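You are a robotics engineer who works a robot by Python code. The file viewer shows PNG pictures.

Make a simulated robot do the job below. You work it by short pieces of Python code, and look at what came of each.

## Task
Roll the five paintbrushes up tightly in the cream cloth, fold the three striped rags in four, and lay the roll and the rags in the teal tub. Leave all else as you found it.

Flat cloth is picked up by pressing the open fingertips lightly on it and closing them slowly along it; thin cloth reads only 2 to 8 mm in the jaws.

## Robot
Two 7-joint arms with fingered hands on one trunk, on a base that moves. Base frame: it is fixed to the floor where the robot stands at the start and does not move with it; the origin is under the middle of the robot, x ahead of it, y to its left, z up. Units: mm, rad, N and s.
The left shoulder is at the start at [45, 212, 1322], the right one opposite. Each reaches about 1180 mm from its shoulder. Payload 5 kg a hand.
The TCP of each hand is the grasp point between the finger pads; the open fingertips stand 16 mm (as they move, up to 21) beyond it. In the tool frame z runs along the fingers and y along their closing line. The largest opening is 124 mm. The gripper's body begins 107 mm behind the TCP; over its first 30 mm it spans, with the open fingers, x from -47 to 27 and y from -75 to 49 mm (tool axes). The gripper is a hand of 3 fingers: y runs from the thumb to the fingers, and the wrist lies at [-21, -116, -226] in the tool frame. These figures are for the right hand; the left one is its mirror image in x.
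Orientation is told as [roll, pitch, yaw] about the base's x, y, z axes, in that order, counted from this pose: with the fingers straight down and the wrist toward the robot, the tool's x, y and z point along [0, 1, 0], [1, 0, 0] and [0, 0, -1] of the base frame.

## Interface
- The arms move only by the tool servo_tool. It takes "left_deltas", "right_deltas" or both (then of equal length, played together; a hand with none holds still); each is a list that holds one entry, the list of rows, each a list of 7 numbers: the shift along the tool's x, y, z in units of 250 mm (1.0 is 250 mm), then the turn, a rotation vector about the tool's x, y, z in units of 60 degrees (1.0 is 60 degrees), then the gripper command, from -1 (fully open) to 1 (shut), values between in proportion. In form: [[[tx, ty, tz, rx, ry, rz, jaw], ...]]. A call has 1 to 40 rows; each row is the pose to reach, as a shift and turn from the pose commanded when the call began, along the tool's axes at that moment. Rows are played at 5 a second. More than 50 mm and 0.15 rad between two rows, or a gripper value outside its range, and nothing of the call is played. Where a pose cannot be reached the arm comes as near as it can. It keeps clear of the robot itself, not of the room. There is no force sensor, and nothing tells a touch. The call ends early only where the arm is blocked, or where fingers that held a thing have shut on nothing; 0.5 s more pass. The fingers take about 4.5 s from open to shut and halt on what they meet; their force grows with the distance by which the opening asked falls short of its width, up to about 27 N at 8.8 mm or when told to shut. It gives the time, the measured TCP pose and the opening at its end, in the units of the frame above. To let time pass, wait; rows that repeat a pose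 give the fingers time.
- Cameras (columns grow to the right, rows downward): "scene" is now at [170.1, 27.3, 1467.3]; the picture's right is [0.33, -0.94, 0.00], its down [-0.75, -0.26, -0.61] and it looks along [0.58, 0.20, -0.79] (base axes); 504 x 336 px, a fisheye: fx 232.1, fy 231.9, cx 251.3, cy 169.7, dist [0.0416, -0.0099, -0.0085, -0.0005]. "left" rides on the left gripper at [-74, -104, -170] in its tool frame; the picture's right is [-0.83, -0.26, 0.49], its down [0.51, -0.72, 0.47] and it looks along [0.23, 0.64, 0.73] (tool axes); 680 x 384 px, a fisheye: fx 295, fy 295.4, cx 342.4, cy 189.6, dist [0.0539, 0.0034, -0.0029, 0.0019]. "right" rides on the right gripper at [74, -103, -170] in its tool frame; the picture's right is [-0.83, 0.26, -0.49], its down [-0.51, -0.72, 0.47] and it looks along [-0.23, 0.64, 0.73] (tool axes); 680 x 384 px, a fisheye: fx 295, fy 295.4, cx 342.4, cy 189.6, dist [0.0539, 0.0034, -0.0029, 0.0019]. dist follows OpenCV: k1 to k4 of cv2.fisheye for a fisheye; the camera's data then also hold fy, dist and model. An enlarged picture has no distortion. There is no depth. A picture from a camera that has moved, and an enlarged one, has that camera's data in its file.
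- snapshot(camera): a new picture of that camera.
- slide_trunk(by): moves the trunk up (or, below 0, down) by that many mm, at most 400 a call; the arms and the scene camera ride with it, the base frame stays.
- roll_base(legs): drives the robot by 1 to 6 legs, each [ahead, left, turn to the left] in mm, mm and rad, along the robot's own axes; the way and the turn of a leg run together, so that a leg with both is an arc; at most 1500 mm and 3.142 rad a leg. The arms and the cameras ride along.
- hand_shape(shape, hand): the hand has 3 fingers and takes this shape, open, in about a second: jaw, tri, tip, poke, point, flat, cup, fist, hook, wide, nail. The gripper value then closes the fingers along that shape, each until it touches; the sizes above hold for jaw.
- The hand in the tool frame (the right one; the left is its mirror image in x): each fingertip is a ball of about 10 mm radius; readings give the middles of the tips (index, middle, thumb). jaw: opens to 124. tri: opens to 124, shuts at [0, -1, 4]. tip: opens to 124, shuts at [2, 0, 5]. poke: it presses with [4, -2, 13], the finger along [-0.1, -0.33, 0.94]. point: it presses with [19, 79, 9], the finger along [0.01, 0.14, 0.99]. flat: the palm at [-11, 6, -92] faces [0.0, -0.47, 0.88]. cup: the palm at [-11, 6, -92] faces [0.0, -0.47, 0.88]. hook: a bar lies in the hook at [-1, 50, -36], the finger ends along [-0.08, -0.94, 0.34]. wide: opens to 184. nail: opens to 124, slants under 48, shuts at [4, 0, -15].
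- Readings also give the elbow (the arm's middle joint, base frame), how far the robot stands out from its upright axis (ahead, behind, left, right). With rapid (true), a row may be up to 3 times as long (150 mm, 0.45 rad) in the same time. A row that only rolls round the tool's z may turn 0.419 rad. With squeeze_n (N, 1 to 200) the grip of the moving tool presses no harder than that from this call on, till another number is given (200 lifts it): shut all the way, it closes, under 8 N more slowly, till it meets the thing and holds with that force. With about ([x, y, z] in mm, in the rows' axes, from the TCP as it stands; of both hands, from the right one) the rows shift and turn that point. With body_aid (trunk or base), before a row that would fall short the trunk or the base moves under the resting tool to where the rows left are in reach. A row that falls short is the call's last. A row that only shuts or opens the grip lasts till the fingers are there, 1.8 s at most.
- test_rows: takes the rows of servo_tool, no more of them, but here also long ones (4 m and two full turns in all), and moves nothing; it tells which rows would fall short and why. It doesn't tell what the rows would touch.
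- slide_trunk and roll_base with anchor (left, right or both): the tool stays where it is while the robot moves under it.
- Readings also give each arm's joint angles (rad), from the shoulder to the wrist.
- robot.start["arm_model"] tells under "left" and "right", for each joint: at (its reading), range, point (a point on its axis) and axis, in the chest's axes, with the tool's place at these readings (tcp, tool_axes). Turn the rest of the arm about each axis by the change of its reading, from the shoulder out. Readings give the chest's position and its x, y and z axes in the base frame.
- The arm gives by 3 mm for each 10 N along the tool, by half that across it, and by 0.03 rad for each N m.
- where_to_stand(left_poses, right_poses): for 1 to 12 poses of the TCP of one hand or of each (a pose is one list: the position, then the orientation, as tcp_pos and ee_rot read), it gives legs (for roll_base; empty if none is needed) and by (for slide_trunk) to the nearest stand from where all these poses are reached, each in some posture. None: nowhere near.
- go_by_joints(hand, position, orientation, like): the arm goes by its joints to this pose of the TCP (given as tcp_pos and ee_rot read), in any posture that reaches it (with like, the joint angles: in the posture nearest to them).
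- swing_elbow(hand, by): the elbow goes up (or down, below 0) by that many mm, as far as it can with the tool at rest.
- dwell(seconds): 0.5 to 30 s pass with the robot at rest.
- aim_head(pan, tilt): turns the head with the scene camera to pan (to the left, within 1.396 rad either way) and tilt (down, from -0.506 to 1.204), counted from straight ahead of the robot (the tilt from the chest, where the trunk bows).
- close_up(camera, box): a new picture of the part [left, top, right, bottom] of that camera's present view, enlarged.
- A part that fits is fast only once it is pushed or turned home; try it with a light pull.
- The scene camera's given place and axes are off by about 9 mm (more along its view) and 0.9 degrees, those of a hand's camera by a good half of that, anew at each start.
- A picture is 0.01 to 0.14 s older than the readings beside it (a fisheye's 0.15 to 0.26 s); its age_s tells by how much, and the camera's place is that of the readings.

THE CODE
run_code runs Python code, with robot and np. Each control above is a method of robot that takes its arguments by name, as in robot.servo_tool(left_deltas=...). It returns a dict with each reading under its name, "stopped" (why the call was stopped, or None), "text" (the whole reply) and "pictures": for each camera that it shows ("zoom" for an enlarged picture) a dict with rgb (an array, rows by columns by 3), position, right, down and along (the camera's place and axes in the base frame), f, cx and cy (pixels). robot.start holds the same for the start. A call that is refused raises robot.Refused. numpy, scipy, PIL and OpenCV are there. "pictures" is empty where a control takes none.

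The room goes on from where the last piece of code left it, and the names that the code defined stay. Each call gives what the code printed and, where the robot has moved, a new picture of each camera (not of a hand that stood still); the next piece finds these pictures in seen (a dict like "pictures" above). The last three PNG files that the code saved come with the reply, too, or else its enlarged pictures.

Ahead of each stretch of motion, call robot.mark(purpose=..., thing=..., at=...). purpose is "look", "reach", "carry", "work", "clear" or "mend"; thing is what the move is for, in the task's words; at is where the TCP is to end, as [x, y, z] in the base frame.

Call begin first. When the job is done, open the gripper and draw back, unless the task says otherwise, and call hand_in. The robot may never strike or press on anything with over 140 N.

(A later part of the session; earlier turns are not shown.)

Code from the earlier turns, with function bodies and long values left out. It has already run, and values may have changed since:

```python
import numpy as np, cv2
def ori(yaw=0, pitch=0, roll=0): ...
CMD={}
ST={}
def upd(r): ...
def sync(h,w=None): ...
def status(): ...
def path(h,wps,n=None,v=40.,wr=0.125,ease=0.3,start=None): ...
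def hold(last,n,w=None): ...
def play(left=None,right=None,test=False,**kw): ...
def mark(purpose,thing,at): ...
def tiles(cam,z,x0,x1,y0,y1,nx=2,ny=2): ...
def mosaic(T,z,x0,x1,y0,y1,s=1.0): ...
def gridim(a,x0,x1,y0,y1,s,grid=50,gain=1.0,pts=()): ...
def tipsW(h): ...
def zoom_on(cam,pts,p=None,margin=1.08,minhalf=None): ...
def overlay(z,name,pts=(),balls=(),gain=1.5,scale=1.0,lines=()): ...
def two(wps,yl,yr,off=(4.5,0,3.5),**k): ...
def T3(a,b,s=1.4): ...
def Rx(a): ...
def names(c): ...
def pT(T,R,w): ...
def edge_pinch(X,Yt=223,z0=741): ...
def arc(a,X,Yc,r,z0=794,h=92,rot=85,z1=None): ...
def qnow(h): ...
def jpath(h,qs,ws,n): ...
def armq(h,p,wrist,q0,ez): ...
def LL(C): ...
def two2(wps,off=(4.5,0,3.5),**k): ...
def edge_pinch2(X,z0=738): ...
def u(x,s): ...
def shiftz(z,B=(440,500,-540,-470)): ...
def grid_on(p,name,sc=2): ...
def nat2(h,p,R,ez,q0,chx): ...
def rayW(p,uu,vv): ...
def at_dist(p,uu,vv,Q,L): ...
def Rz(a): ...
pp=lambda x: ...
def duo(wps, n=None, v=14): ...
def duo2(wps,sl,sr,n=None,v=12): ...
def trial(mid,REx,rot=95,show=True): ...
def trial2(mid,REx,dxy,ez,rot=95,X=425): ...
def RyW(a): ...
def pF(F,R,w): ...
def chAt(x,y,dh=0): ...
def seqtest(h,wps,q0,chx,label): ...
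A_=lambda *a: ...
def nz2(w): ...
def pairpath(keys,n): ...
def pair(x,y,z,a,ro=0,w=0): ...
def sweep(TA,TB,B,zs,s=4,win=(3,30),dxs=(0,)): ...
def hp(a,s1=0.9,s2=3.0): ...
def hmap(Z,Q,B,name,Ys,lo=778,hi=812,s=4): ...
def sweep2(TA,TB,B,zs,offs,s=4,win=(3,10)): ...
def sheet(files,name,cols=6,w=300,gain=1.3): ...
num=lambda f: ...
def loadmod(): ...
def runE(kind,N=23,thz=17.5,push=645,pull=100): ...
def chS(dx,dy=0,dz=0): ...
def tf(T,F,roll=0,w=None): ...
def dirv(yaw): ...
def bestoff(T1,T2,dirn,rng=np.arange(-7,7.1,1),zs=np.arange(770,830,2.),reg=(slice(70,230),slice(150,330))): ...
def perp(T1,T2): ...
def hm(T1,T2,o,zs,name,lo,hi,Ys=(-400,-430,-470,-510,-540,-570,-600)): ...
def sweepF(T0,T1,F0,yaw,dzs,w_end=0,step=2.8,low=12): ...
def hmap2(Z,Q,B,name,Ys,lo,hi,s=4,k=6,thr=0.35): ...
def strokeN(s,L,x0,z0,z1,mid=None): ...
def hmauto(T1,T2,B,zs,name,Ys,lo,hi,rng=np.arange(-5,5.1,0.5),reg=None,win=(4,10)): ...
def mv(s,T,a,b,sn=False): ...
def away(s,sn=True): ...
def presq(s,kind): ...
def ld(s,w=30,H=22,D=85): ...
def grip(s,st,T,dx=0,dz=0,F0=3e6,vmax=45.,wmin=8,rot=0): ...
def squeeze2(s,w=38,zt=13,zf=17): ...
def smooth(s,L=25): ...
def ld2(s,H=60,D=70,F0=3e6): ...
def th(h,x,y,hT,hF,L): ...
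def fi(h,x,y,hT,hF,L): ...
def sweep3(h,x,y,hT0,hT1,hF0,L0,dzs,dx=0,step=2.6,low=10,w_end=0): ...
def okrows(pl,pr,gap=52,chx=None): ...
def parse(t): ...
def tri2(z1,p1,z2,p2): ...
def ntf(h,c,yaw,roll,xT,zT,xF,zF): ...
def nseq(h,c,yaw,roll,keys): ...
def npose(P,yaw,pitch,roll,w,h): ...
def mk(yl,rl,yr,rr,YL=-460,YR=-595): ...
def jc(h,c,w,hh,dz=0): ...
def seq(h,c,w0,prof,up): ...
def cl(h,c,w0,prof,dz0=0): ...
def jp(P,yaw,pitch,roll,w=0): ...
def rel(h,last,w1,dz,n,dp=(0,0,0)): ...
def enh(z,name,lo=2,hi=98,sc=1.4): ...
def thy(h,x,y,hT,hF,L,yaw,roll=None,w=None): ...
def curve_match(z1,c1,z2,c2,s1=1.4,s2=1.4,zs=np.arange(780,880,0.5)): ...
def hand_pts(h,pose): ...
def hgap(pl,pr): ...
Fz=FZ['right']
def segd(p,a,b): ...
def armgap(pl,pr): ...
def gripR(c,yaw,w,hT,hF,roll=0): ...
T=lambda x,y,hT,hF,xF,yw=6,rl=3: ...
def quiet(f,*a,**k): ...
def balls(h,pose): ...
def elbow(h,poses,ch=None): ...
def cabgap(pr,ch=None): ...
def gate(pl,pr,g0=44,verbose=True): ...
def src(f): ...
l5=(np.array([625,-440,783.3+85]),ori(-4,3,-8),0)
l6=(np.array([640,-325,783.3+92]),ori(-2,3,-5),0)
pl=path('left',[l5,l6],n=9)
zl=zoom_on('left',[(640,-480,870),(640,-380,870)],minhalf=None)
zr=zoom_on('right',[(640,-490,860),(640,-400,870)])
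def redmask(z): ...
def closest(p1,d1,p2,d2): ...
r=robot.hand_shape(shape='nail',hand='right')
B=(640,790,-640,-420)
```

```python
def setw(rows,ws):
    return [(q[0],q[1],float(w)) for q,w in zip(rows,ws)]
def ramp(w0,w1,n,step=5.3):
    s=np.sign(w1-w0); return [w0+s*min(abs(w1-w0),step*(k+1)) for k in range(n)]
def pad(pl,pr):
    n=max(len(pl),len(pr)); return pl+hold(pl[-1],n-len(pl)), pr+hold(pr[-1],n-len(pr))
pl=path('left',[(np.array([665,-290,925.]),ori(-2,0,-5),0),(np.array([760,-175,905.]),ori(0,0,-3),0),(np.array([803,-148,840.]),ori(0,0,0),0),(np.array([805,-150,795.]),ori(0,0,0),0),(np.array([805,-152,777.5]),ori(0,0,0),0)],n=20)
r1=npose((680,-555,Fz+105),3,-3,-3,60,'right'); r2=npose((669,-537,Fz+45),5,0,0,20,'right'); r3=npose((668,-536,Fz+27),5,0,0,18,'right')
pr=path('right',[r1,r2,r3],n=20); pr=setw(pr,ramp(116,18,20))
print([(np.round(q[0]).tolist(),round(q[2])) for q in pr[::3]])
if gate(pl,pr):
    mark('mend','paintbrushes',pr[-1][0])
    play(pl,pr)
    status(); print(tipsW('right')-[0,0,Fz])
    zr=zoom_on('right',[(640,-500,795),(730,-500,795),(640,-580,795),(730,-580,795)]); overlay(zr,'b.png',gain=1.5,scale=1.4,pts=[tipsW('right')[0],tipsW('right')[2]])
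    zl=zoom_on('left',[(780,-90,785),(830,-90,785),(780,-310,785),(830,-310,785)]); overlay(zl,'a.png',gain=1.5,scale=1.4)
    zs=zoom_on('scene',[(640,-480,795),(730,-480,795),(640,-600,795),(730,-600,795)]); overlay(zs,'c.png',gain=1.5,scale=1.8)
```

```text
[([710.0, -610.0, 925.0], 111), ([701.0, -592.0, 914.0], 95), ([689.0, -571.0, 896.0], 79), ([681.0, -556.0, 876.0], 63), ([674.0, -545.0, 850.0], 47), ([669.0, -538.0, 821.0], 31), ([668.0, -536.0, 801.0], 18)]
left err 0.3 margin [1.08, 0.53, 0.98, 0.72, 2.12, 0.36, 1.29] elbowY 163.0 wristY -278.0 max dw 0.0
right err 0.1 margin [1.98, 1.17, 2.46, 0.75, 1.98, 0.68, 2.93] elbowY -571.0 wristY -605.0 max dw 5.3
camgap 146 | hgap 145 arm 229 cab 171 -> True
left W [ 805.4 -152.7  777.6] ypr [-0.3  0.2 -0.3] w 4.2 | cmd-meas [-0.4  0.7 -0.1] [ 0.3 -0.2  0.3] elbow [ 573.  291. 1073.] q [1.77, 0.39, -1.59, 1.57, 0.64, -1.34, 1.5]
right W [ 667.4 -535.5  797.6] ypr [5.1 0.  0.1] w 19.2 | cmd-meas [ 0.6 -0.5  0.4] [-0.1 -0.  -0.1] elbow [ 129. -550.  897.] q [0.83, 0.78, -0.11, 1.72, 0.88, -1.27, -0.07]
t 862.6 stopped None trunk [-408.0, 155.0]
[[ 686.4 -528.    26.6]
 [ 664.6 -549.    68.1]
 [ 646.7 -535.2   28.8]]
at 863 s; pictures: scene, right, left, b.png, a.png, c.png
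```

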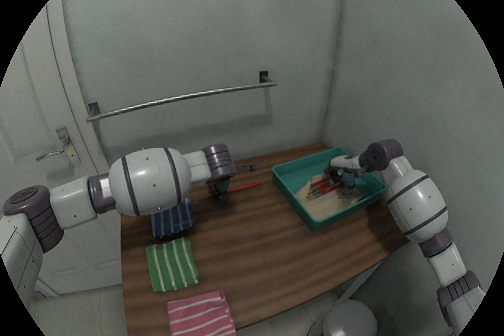

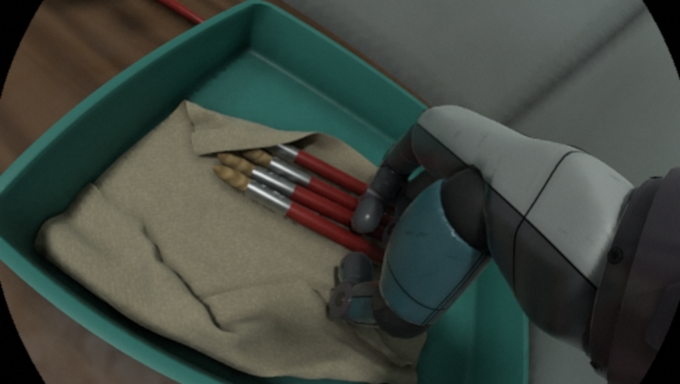

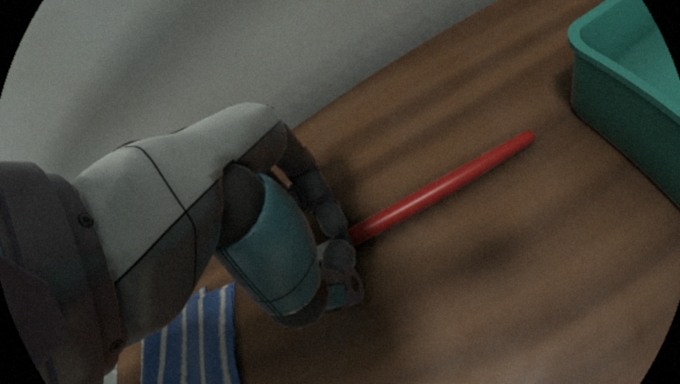

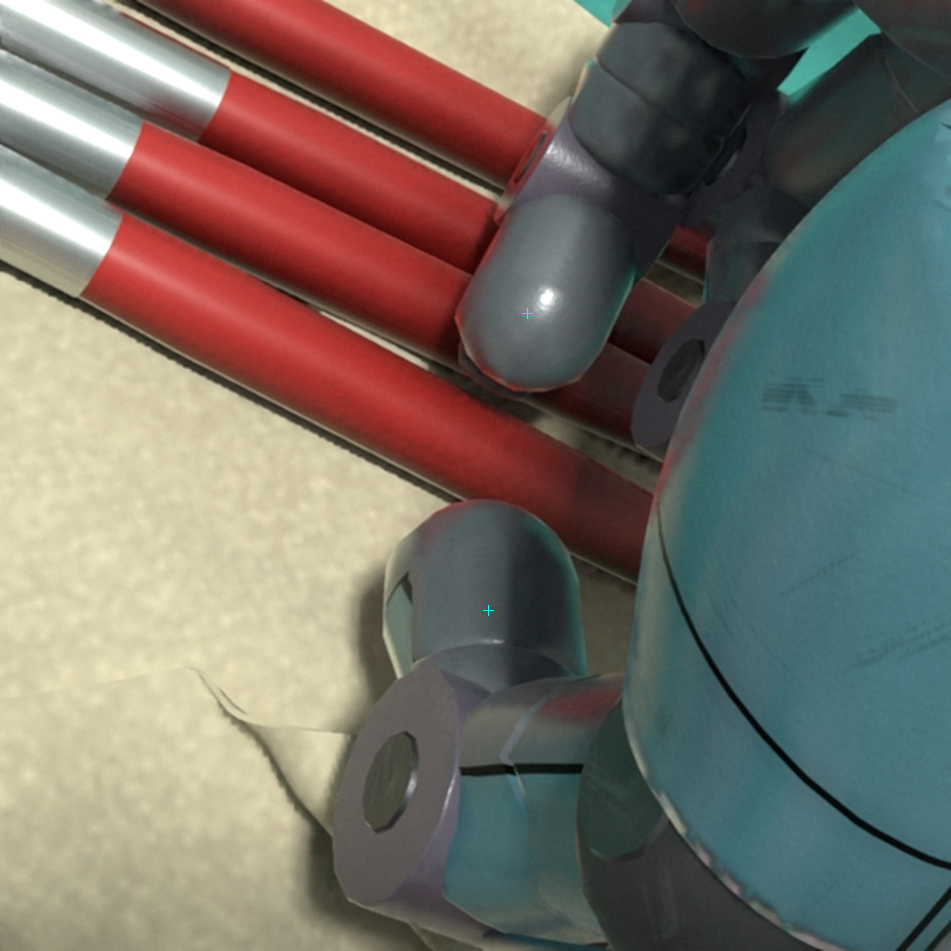

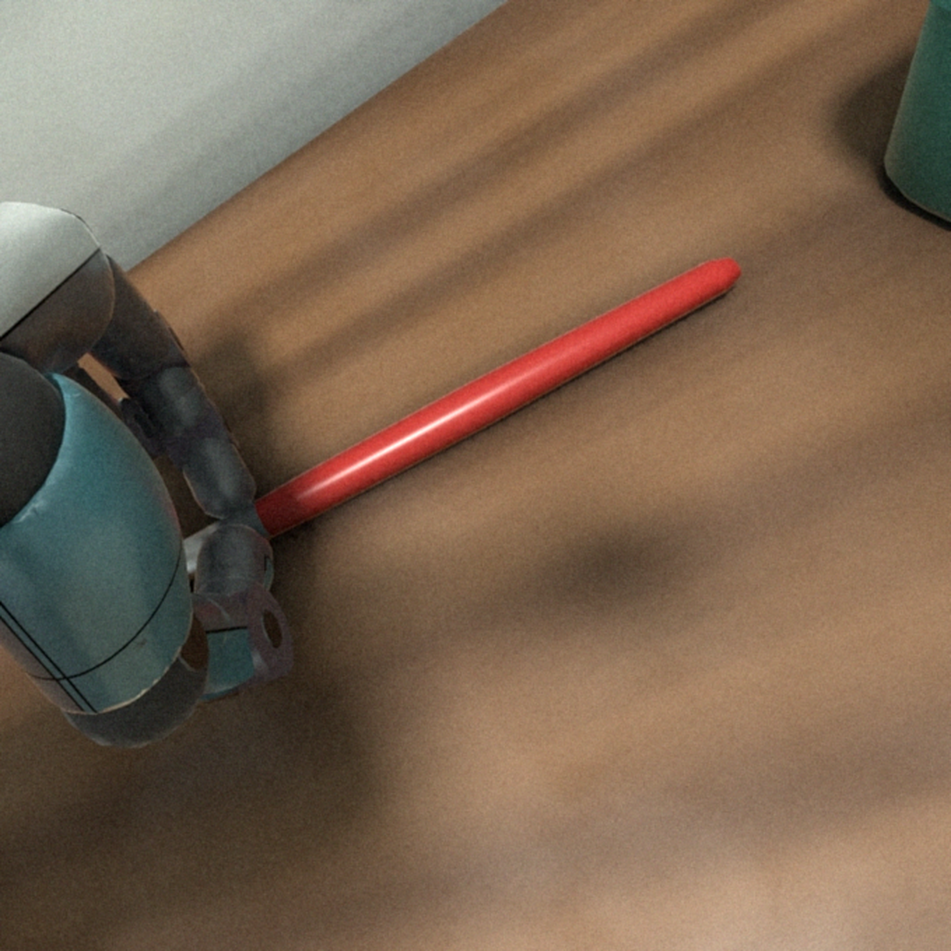

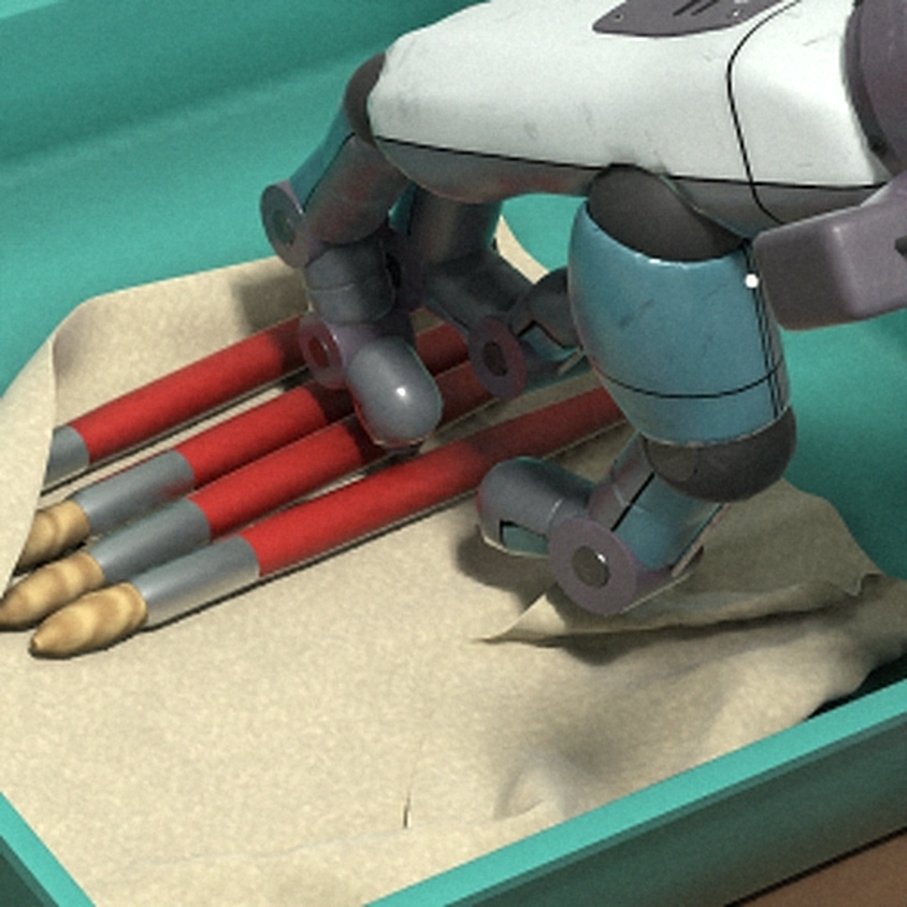

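```python
p_,R_,_=CMD['left']
pl=[(p_,R_,w) for w in (9,14,19)]
pl+=path('left',[(p_+[0,0,30],R_,22),(np.array([740,-60,880.]),ori(-5,0,-5),24),(np.array([640,40,910.]),ori(-10,0,-8),24)],n=11,start=pl[-1])
pr=[npose((x,-536+(x-668)*0.09,Fz+h_),5,0,0,w,'right') for x,h_,w in ((671,25.5,18),(669.5,23.3,18),(666.5,21,18),(663.5,18,18),(660.5,15.5,18),(659,14.3,18),(659,14,18))]
pl,pr=pad(pl,pr)
if gate(pl,pr):
    mark('mend','paintbrushes',pr[-1][0])
    play(pl,pr)
    status(); print(tipsW('right')-[0,0,Fz])
    zr=zoom_on('right',[(630,-490,795),(720,-490,795),(630,-570,795),(720,-570,795)]); overlay(zr,'b.png',gain=1.5,scale=1.4)
    zs=zoom_on('scene',[(630,-480,795),(720,-480,795),(630,-600,795),(720,-600,795)]); overlay(zs,'c.png',gain=1.5,scale=1.8)
```

```text
left err 0.2 margin [1.13, 0.79, 0.97, 0.2, 2.1, 0.63, 1.5] elbowY 291.0 wristY -131.0 max dw 9.0
right err 0.0 margin [1.95, 1.17, 2.45, 0.79, 1.99, 0.74, 2.93] elbowY -549.0 wristY -568.0 max dw 0.0
camgap 282 | hgap 283 arm 378 cab 159 -> True
left W [640.5  40.1 909.6] ypr [-10.2  -0.2  -8. ] w 23.8 | cmd-meas [-0.5 -0.1  0.4] [-0.   0.2  0.2] elbow [ 460.  548. 1139.] q [1.81, 1.0, -1.48, 2.31, 0.76, -1.29, 1.44]
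right W [ 659.3 -537.2  790.3] ypr [ 5.1 -0.7  0.1] w 18.4 | cmd-meas [-0.3  0.4 -5.3] [-0.2  0.7 -0.1] elbow [ 117. -550.  895.] q [0.79, 0.78, -0.09, 1.73, 0.88, -1.24, -0.07]
t 866.1 stopped None trunk [-408.0, 155.0]
[[ 677.2 -530.6   19.2]
 [ 655.3 -551.    60.4]
 [ 638.4 -536.2   21.1]]
at 866 s; pictures: scene, right, left, b.png, c.png
```

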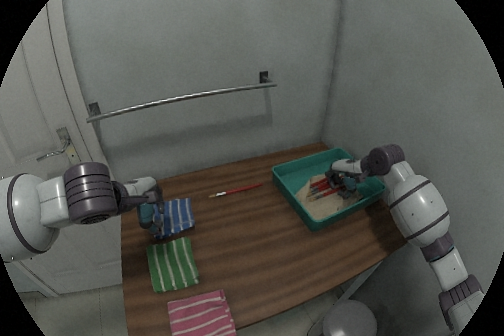

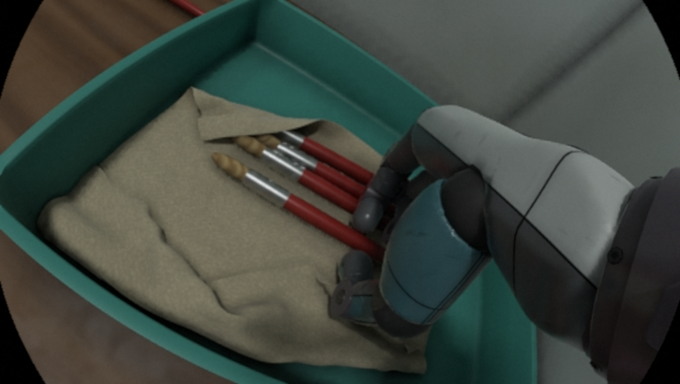

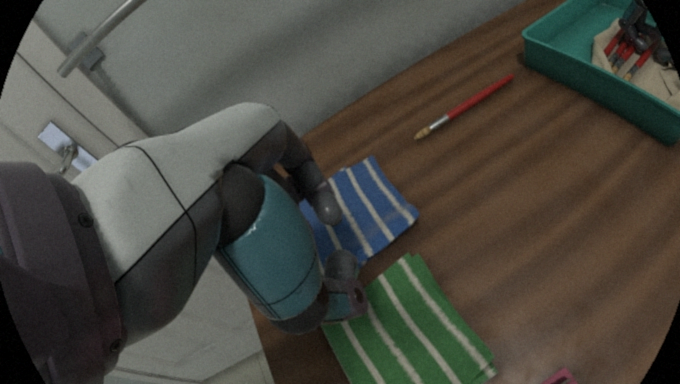

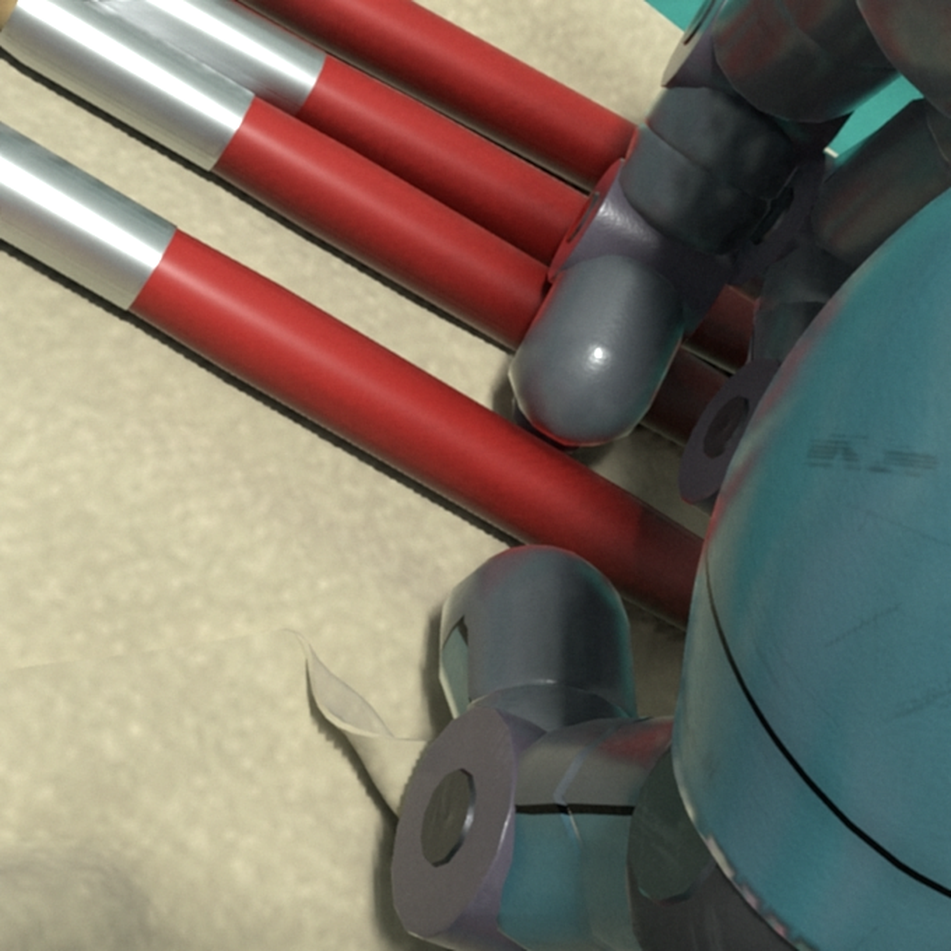

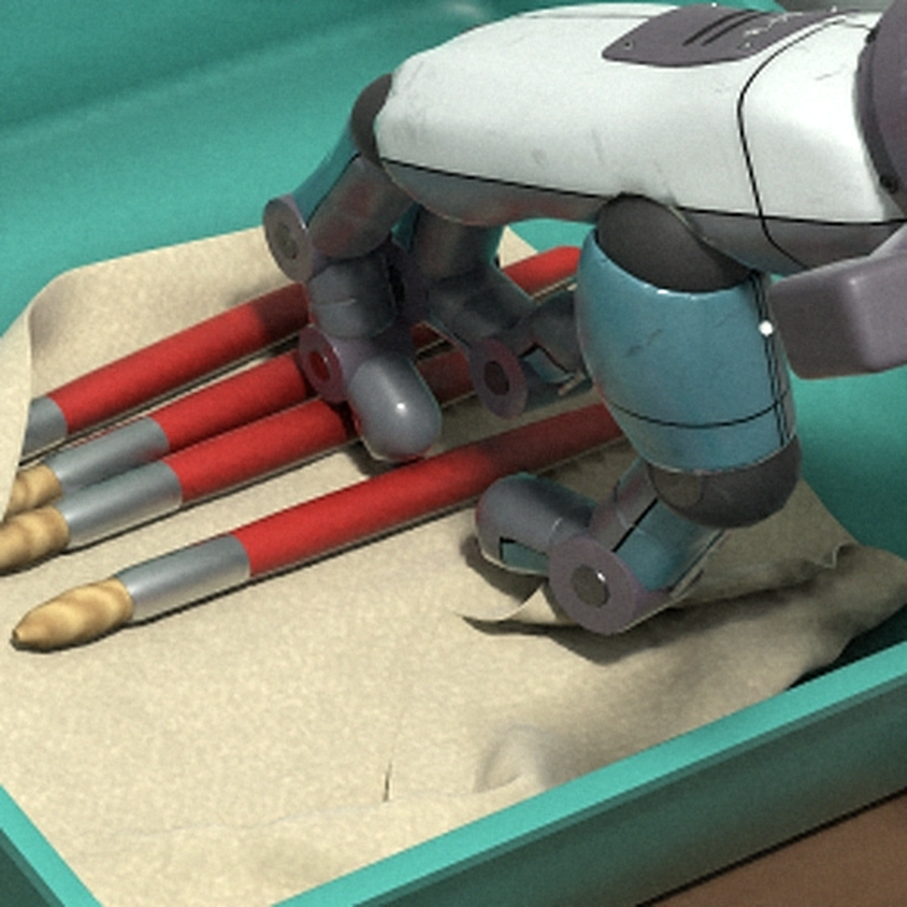

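```python
pr=[npose((x,-537,Fz+h_),5,0,0,w,'right') for x,h_,w in ((656,15.5,18),(653.5,15,18),(653,14.5,15))]
mark('mend','paintbrushes',pr[-1][0])
play(None,pr); status(); print(tipsW('right')-[0,0,Fz])
if tipsW('right')[0][2]-Fz<16.5:
    pr=hold(pr[-1],3,0)
    play(None,pr,squeeze_n=8); status(); print(ST['right_fingertips'])
    p_,R_,_=CMD['right']
    play(None,[(p_+[0,0,dz],R_,0) for dz in (3,9,17,26)],squeeze_n=8); status()
zr=zoom_on('right',[(630,-420,795),(740,-420,795),(630,-570,795),(740,-570,795)]); overlay(zr,'b.png',gain=1.5,scale=1.4)
zs=zoom_on('scene',[(620,-420,795),(740,-420,795),(620,-620,795),(740,-620,795)]); overlay(zs,'c.png',gain=1.5,scale=1.8)
```

```text
left W [640.3  40.1 910. ] ypr [-10.2  -0.1  -8. ] w 23.8 | cmd-meas [-0.3 -0.1  0. ] [-0.   0.1  0.2] elbow [ 460.  548. 1139.] q [1.81, 1.0, -1.48, 2.31, 0.76, -1.3, 1.44]
right W [ 652.9 -537.5  789.4] ypr [ 5.  -0.6  0.1] w 13.2 | cmd-meas [ 0.1  0.5 -3.9] [-0.1  0.6  0. ] elbow [ 112. -551.  895.] q [0.78, 0.79, -0.09, 1.74, 0.88, -1.24, -0.07]
t 867.7 stopped None trunk [-408.0, 155.0]
[[ 667.7 -530.4   19.7]
 [ 648.5 -550.5   63. ]
 [ 638.1 -535.6   21.5]]
at 869 s; pictures: scene, right, b.png, c.png
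```

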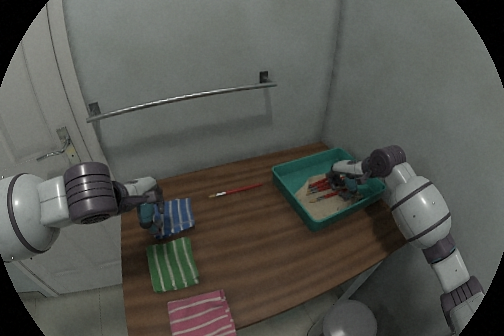

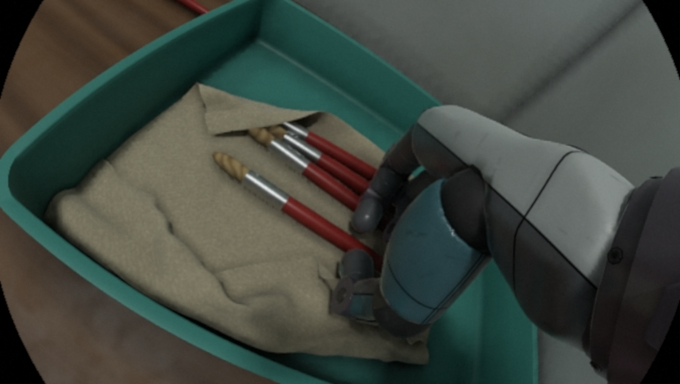

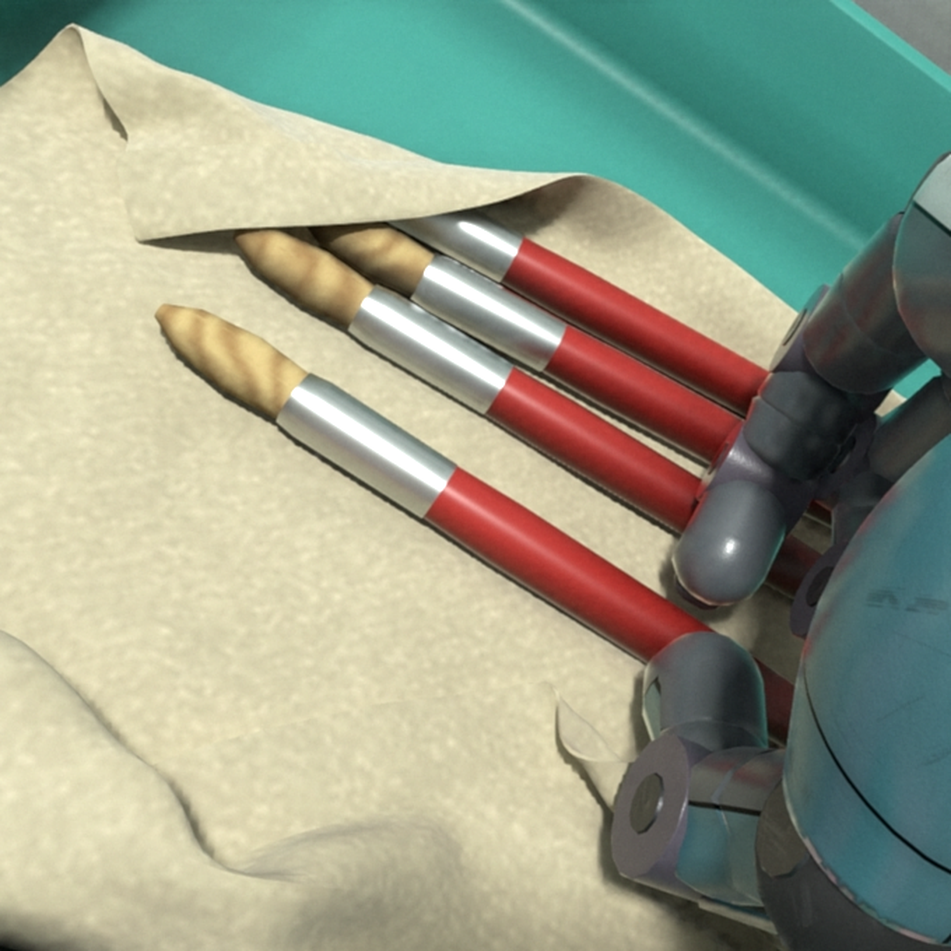

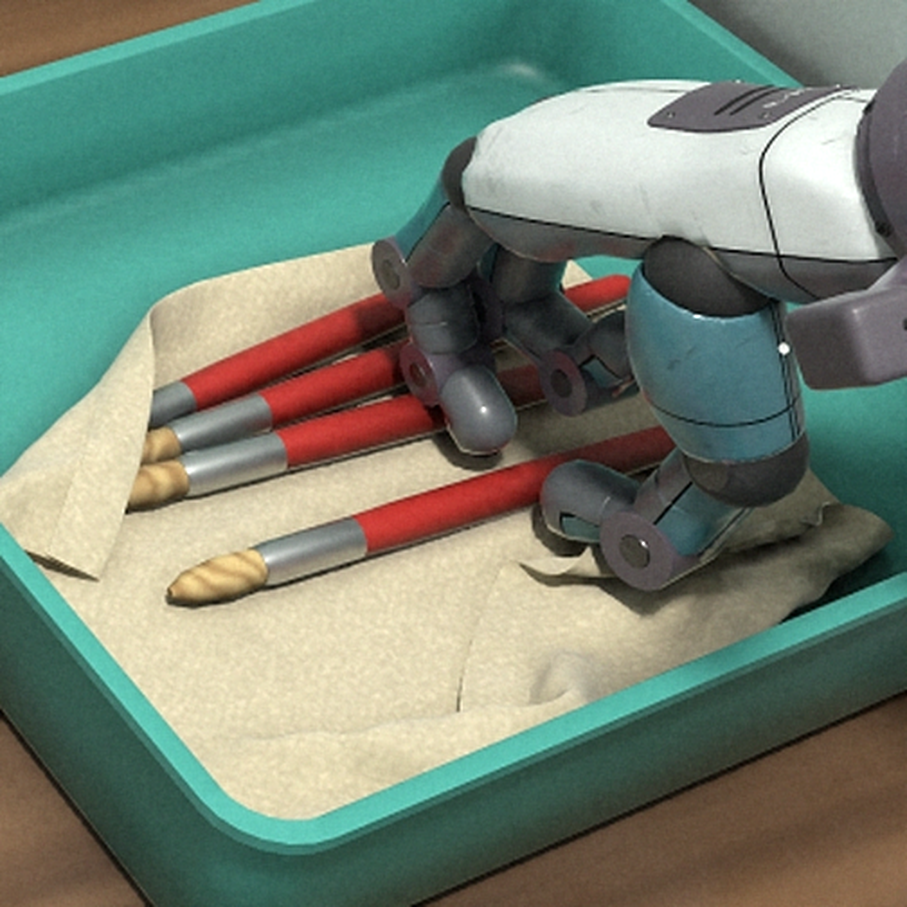

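```python
pr=[npose((x,-537,Fz+h_),5,pt_,0,w,'right') for x,h_,pt_,w in ((651.5,16.5,-2.5,15),(650,15.8,-5,15),(649.5,15,-5.5,15))]
mark('mend','paintbrushes',pr[-1][0])
play(None,pr); status(); print(tipsW('right')-[0,0,Fz])
if tipsW('right')[0][2]-Fz<18.3:
    pr=hold(pr[-1],3,0)
    play(None,pr,squeeze_n=8); status(); print(ST['right_fingertips'])
    p_,R_,_=CMD['right']
    play(None,[(p_+[0,0,dz],R_,0) for dz in (4,10,18,27)],squeeze_n=8); status()
zr=zoom_on('right',[(630,-420,795),(740,-420,795),(630,-570,795),(740,-570,795)]); overlay(zr,'b.png',gain=1.5,scale=1.4)
zs=zoom_on('scene',[(620,-420,795),(740,-420,795),(620,-620,795),(740,-620,795)]); overlay(zs,'c.png',gain=1.5,scale=1.8)
```

```text
left W [640.8  40.1 909.8] ypr [-10.1  -0.1  -8. ] w 23.8 | cmd-meas [-0.8 -0.1  0.2] [-0.   0.1  0.1] elbow [ 460.  548. 1139.] q [1.81, 1.0, -1.48, 2.31, 0.76, -1.3, 1.44]
right W [ 651.3 -536.7  787.3] ypr [ 5.  -5.5 -0.2] w 15.9 | cmd-meas [-0.4 -0.2 -1.2] [0.2 0.  0. ] elbow [  89. -546.  886.] q [0.71, 0.78, -0.04, 1.78, 0.88, -1.15, -0.08]
t 869.9 stopped None trunk [-408.0, 155.0]
[[ 666.8 -530.4   16.7]
 [ 642.9 -549.6   57.2]
 [ 630.1 -535.3   15.3]]
left W [640.5  40.1 909.7] ypr [-10.1  -0.1  -8. ] w 23.8 | cmd-meas [-0.5 -0.1  0.3] [-0.   0.1  0.1] elbow [ 460.  548. 1139.] q [1.81, 1.0, -1.48, 2.31, 0.76, -1.3, 1.44]
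right W [ 651.  -536.8  787.5] ypr [ 5.  -5.6 -0.2] w 4.8 | cmd-meas [-0.1 -0.1 -1.4] [0.2 0.1 0. ] elbow [  89. -546.  886.] q [0.71, 0.78, -0.04, 1.78, 0.88, -1.15, -0.08]
t 871.6 stopped None trunk [-408.0, 155.0]
[[6.1, 11.9, -13.9], [-13.3, -4.3, -68.2], [2.5, -15.3, -16.6]]
left W [640.8  40.  909.5] ypr [-10.1  -0.1  -7.9] w 23.8 | cmd-meas [-0.8 -0.   0.5] [-0.1  0.1  0.1] elbow [ 460.  548. 1139.] q [1.81, 1.0, -1.48, 2.31, 0.76, -1.3, 1.44]
right W [ 650.4 -536.3  812.7] ypr [ 5.  -5.3 -0.2] w 4.3 | cmd-meas [ 0.5 -0.6  0.4] [ 0.2 -0.2  0. ] elbow [  93. -554.  895.] q [0.73, 0.8, -0.03, 1.8, 0.89, -1.19, -0.06]
t 873.0 stopped None trunk [-408.0, 155.0]
at 873 s; pictures: scene, right, b.png, c.png
```

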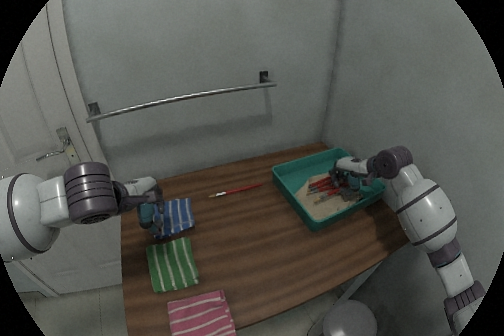

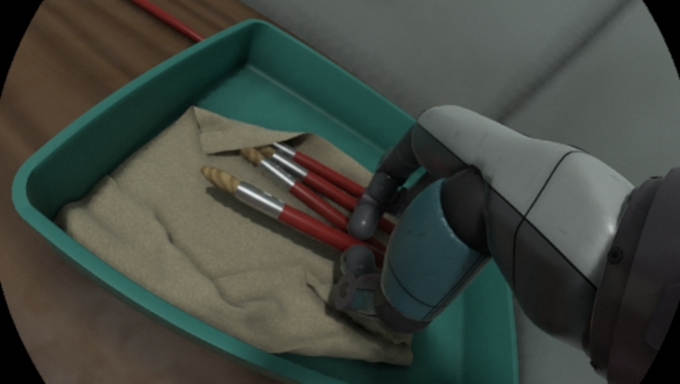

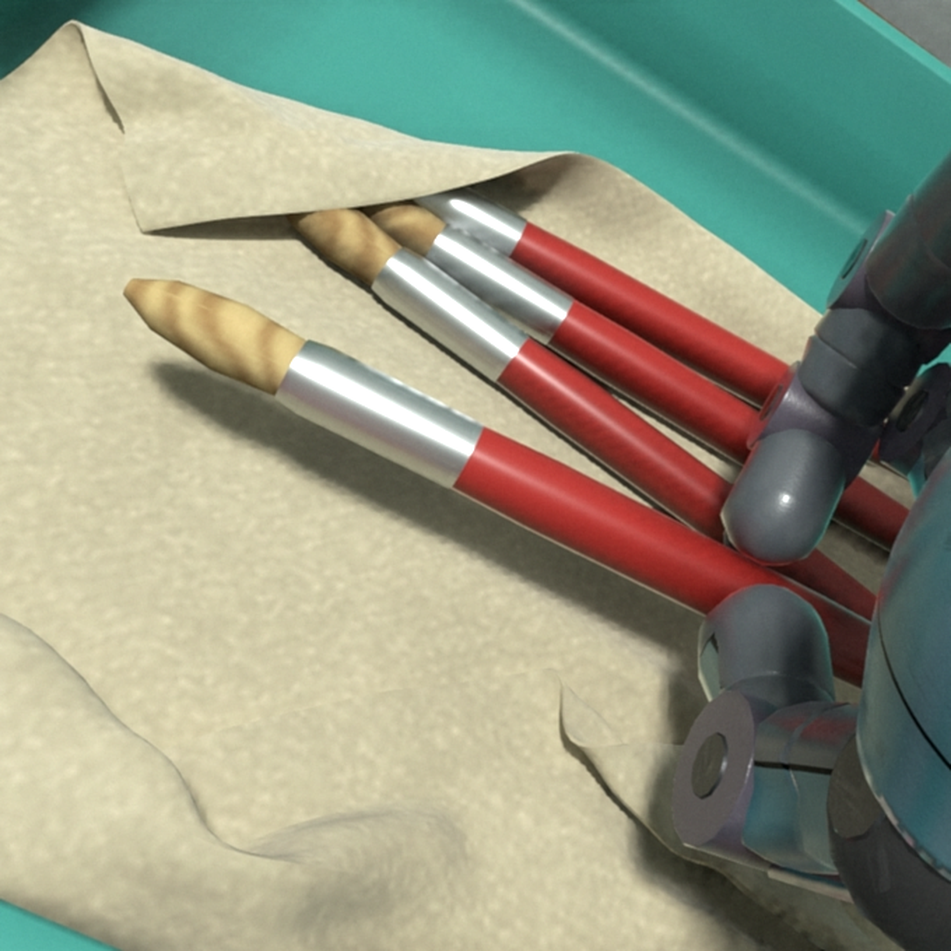

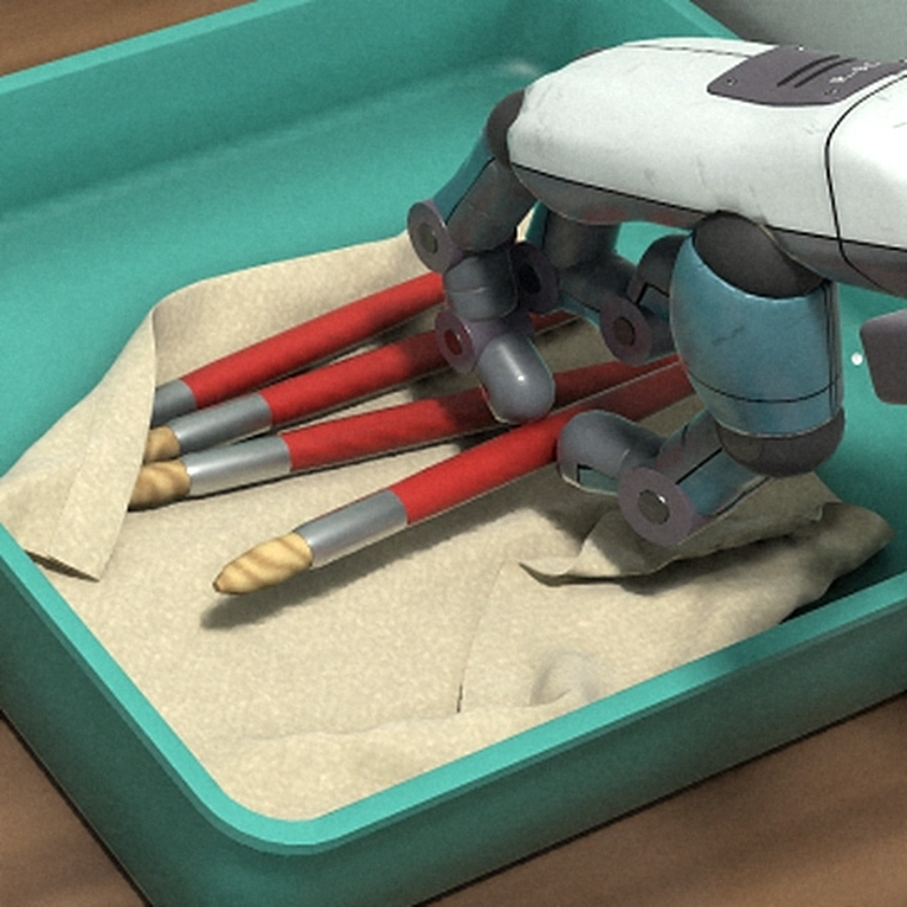

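```python
def carry_out(xs,yaw=5,pitch=-4,zt=779.3):
    p_=CMD['right'][0]
    wps=[(np.array([p_[0]+8,p_[1]+12,872.]),ori(yaw,pitch,0),0),(np.array([(p_[0]+xs)/2,-390,895.]),ori(yaw,pitch,0),0),(np.array([xs-12,-235,872.]),ori(yaw-2,pitch,0),0),(np.array([xs,-213,815.]),ori(yaw-3,pitch,0),0)]
    pr=path('right',wps,n=19)
    pr+=path('right',[(np.array([xs,-213,zt]),ori(yaw-3,pitch,0),0)],n=5,start=pr[-1])
    return pr
pr=carry_out(892)
if gate(None,pr):
    mark('mend','paintbrushes',pr[-1][0])
    play(None,pr,squeeze_n=8); status()
    zr=zoom_on('right',[(790,-90,785),(960,-90,785),(790,-300,785),(960,-300,785)]); overlay(zr,'b.png',gain=1.5,scale=1.4)
    B=(640,790,-640,-420)
    gridim(mosaic(tiles('scene',794,*B,2,2),794,*B,s=4),*B,4,grid=10,gain=1.5).save('c.png')
```

```text
right err 0.1 margin [1.68, 0.67, 2.01, 0.67, 1.95, 0.59, 2.7] elbowY -565.0 wristY -569.0 max dw 0.0 | hgap 177 arm 264 cab 139 -> True
left W [640.3  40.1 909.9] ypr [-10.1  -0.1  -7.9] w 23.8 | cmd-meas [-0.3 -0.1  0.1] [-0.1  0.1  0.1] elbow [ 460.  548. 1139.] q [1.81, 1.0, -1.48, 2.31, 0.76, -1.29, 1.44]
right W [ 892.2 -213.1  781.3] ypr [ 2.  -4.3 -0.1] w 5.1 | cmd-meas [-0.2  0.1 -2. ] [0.1 0.3 0. ] elbow [ 351. -357.  879.] q [1.22, 0.26, -0.54, 1.41, 0.36, -1.22, 0.29]
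t 878.0 stopped None trunk [-408.0, 155.0]
at 878 s; pictures: scene, right, b.png, c.png
```

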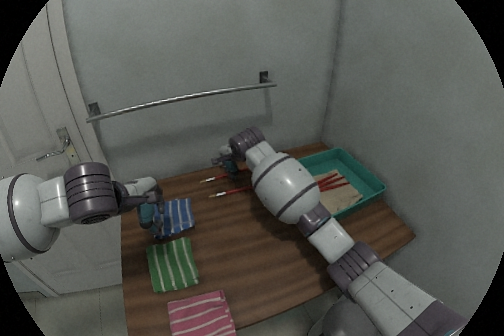

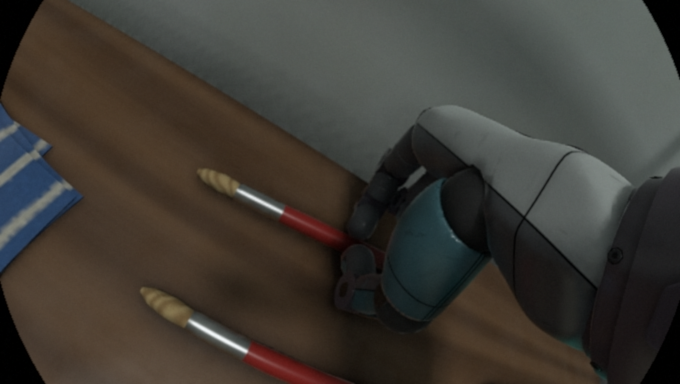

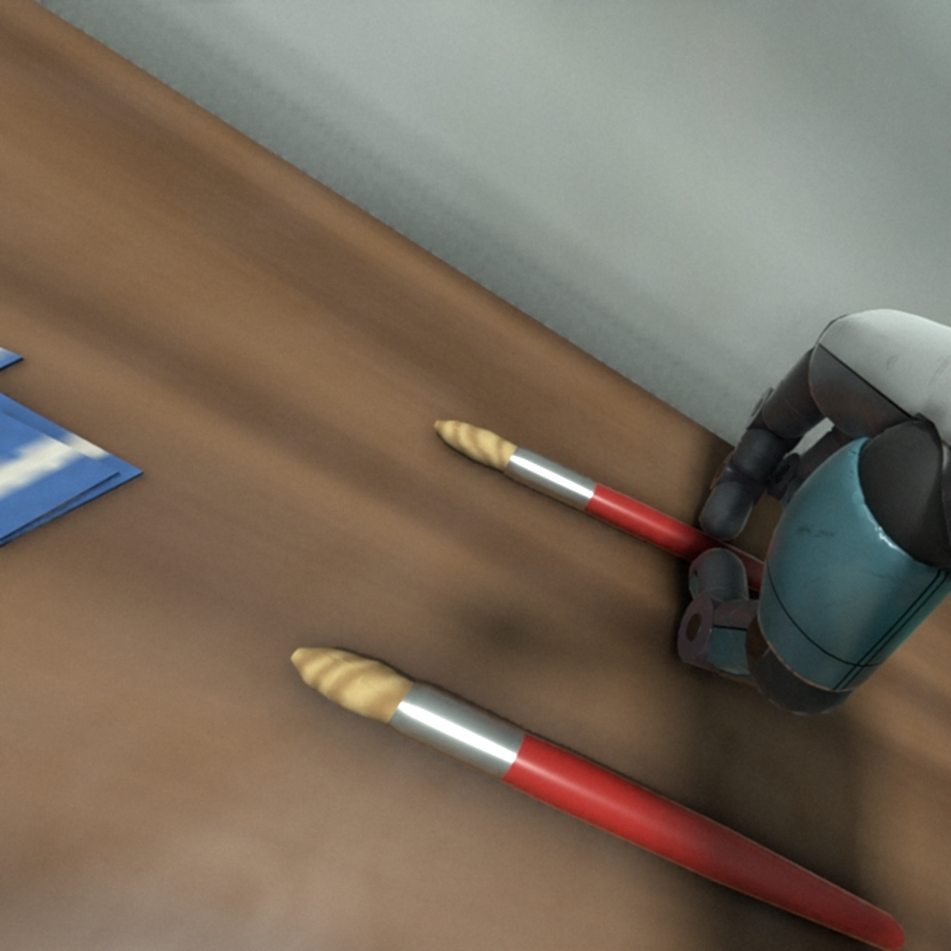

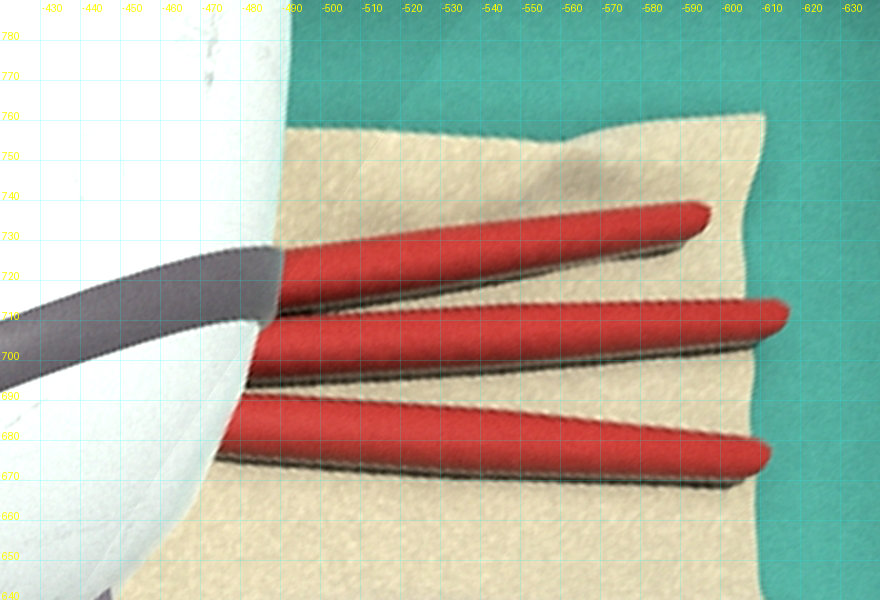

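```python
def go_back(P,yaw,pitch=-3,w=18):
    p_,R_,_=CMD['right']
    pr=[(p_+[0,0,2],R_,7),(p_+[0,0,2.5],R_,12),(p_+[0,0,5],R_,17)]
    tg=npose(P,yaw,pitch,0,w,'right')
    wps=[(p_+[-4,-8,55],R_,w),(np.array([(p_[0]+tg[0][0])/2,-380,888.]),ori(yaw,pitch,0),w),(tg[0]+[6,18,62],tg[1],w),tg]
    pr+=path('right',wps,n=19,start=pr[-1])
    return pr
pr=go_back((681,-550,Fz+29),-3)
if gate(None,pr):
    mark('mend','paintbrushes',pr[-1][0])
    play(None,pr,squeeze_n=8); status(); print(tipsW('right')-[0,0,Fz])
    B=(640,790,-600,-420)
    gridim(mosaic(tiles('right',794,*B,2,2),794,*B,s=5),*B,5,grid=10,gain=1.5).save('b.png')
```

```text
right err 0.3 margin [1.71, 0.66, 2.02, 0.72, 2.09, 0.55, 2.7] elbowY -550.0 wristY -565.0 max dw 7.0 | hgap 177 arm 264 cab 170 -> True
left W [640.9  40.  909.5] ypr [-10.1  -0.1  -7.9] w 23.8 | cmd-meas [-0.9  0.   0.5] [-0.1  0.1  0.1] elbow [ 460.  548. 1139.] q [1.81, 1.0, -1.48, 2.31, 0.76, -1.3, 1.44]
right W [ 681.3 -549.5  799.3] ypr [-2.8 -3.2  0.2] w 18.1 | cmd-meas [ 0.4 -0.5  0.7] [-0.2  0.2 -0.2] elbow [ 128. -543.  890.] q [0.82, 0.75, -0.09, 1.72, 0.77, -1.22, 0.06]
t 883.4 stopped None trunk [-408.0, 155.0]
[[ 699.  -544.9   29.4]
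 [ 673.7 -561.9   70.3]
 [ 660.2 -545.1   28.2]]
at 883 s; pictures: scene, right, b.png
```

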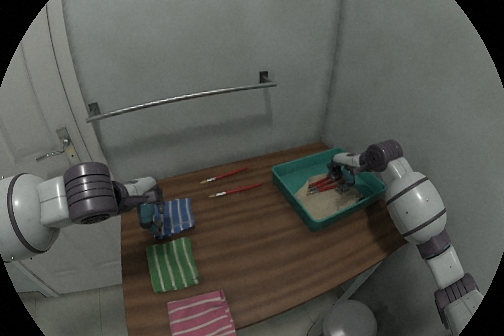

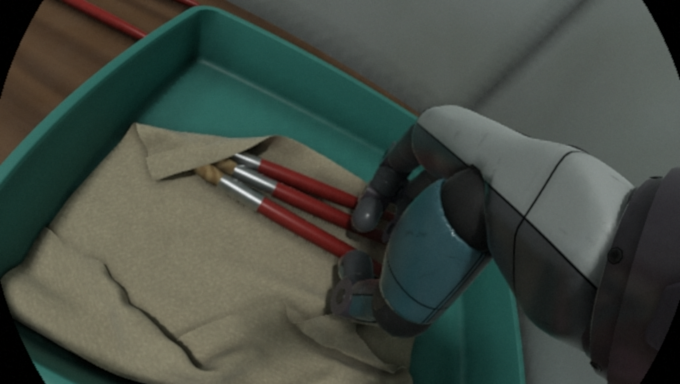

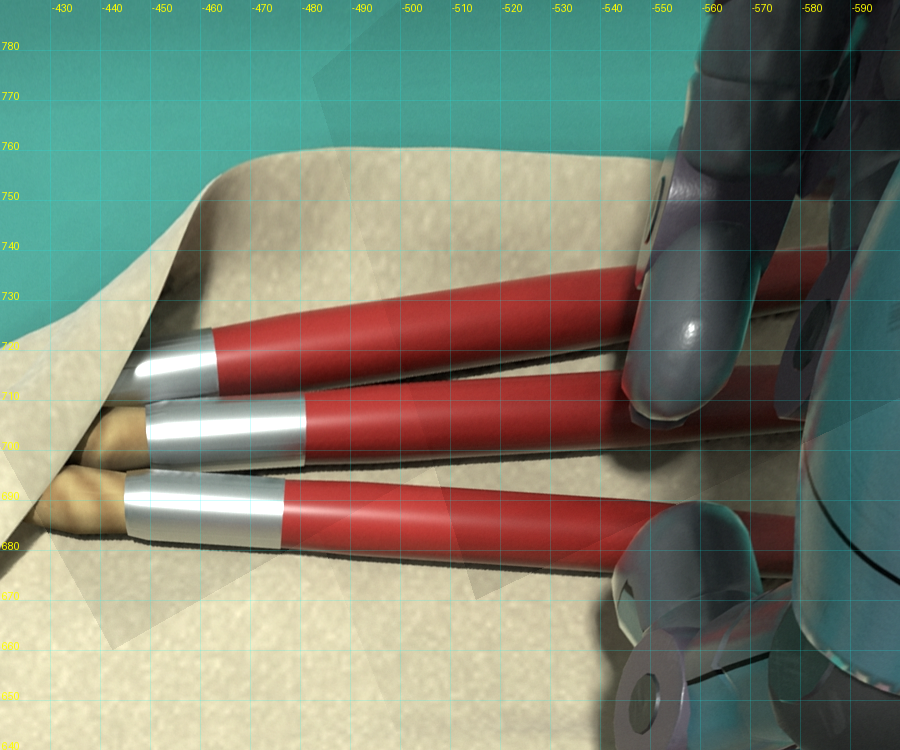

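```python
def pick_slide(x0,y,yaw,dx=21):
    pr=[npose((x0-f*dx,y,Fz+h_),yaw,pt_,0,w,'right') for f,h_,pt_,w in ((0.12,23,-4,18),(0.35,19.5,-5,18),(0.6,17.3,-5.5,18),(0.85,15.8,-5.5,18),(1,15,-5.5,18),(1,14.8,-5.5,18))]
    mark('mend','paintbrushes',pr[-1][0])
    play(None,pr); hI=tipsW('right')[0][2]-Fz; print('tips',np.round(tipsW('right')-[0,0,Fz],1).tolist())
    if hI<18.3:
        play(None,hold(pr[-1],3,0),squeeze_n=8); print('w',ST['right_grip_width'])
        p_,R_,_=CMD['right']
        play(None,[(p_+[-0.3*dz,0,dz],R_,0) for dz in (4,10,18,27)],squeeze_n=8); status()
    zr=zoom_on('right',[(630,-420,795),(740,-420,795),(630,-570,795),(740,-570,795)]); overlay(zr,'b.png',gain=1.5,scale=1.4)
    zs=zoom_on('scene',[(620,-420,795),(740,-420,795),(620,-620,795),(740,-620,795)]); overlay(zs,'c.png',gain=1.5,scale=1.8)
pick_slide(681,-548,-3,dx=20)
```

```text
tips [[679.6, -544.0, 16.5], [652.7, -560.6, 56.5], [640.8, -544.2, 13.8]]
w 7.6
left W [640.7  40.  909.5] ypr [-10.1  -0.1  -8. ] w 23.8 | cmd-meas [-0.7 -0.   0.5] [-0.   0.1  0.1] elbow [ 460.  548. 1139.] q [1.81, 1.0, -1.48, 2.31, 0.76, -1.3, 1.44]
right W [ 654.2 -547.6  813.2] ypr [-2.8 -5.5 -0.2] w 7.6 | cmd-meas [ 0.1 -0.4 -0.3] [ 0.2 -0.  -0.2] elbow [  95. -550.  891.] q [0.73, 0.79, -0.03, 1.81, 0.78, -1.2, 0.09]
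t 888.3 stopped None trunk [-408.0, 155.0]
at 889 s; pictures: scene, right, b.png, c.png
```

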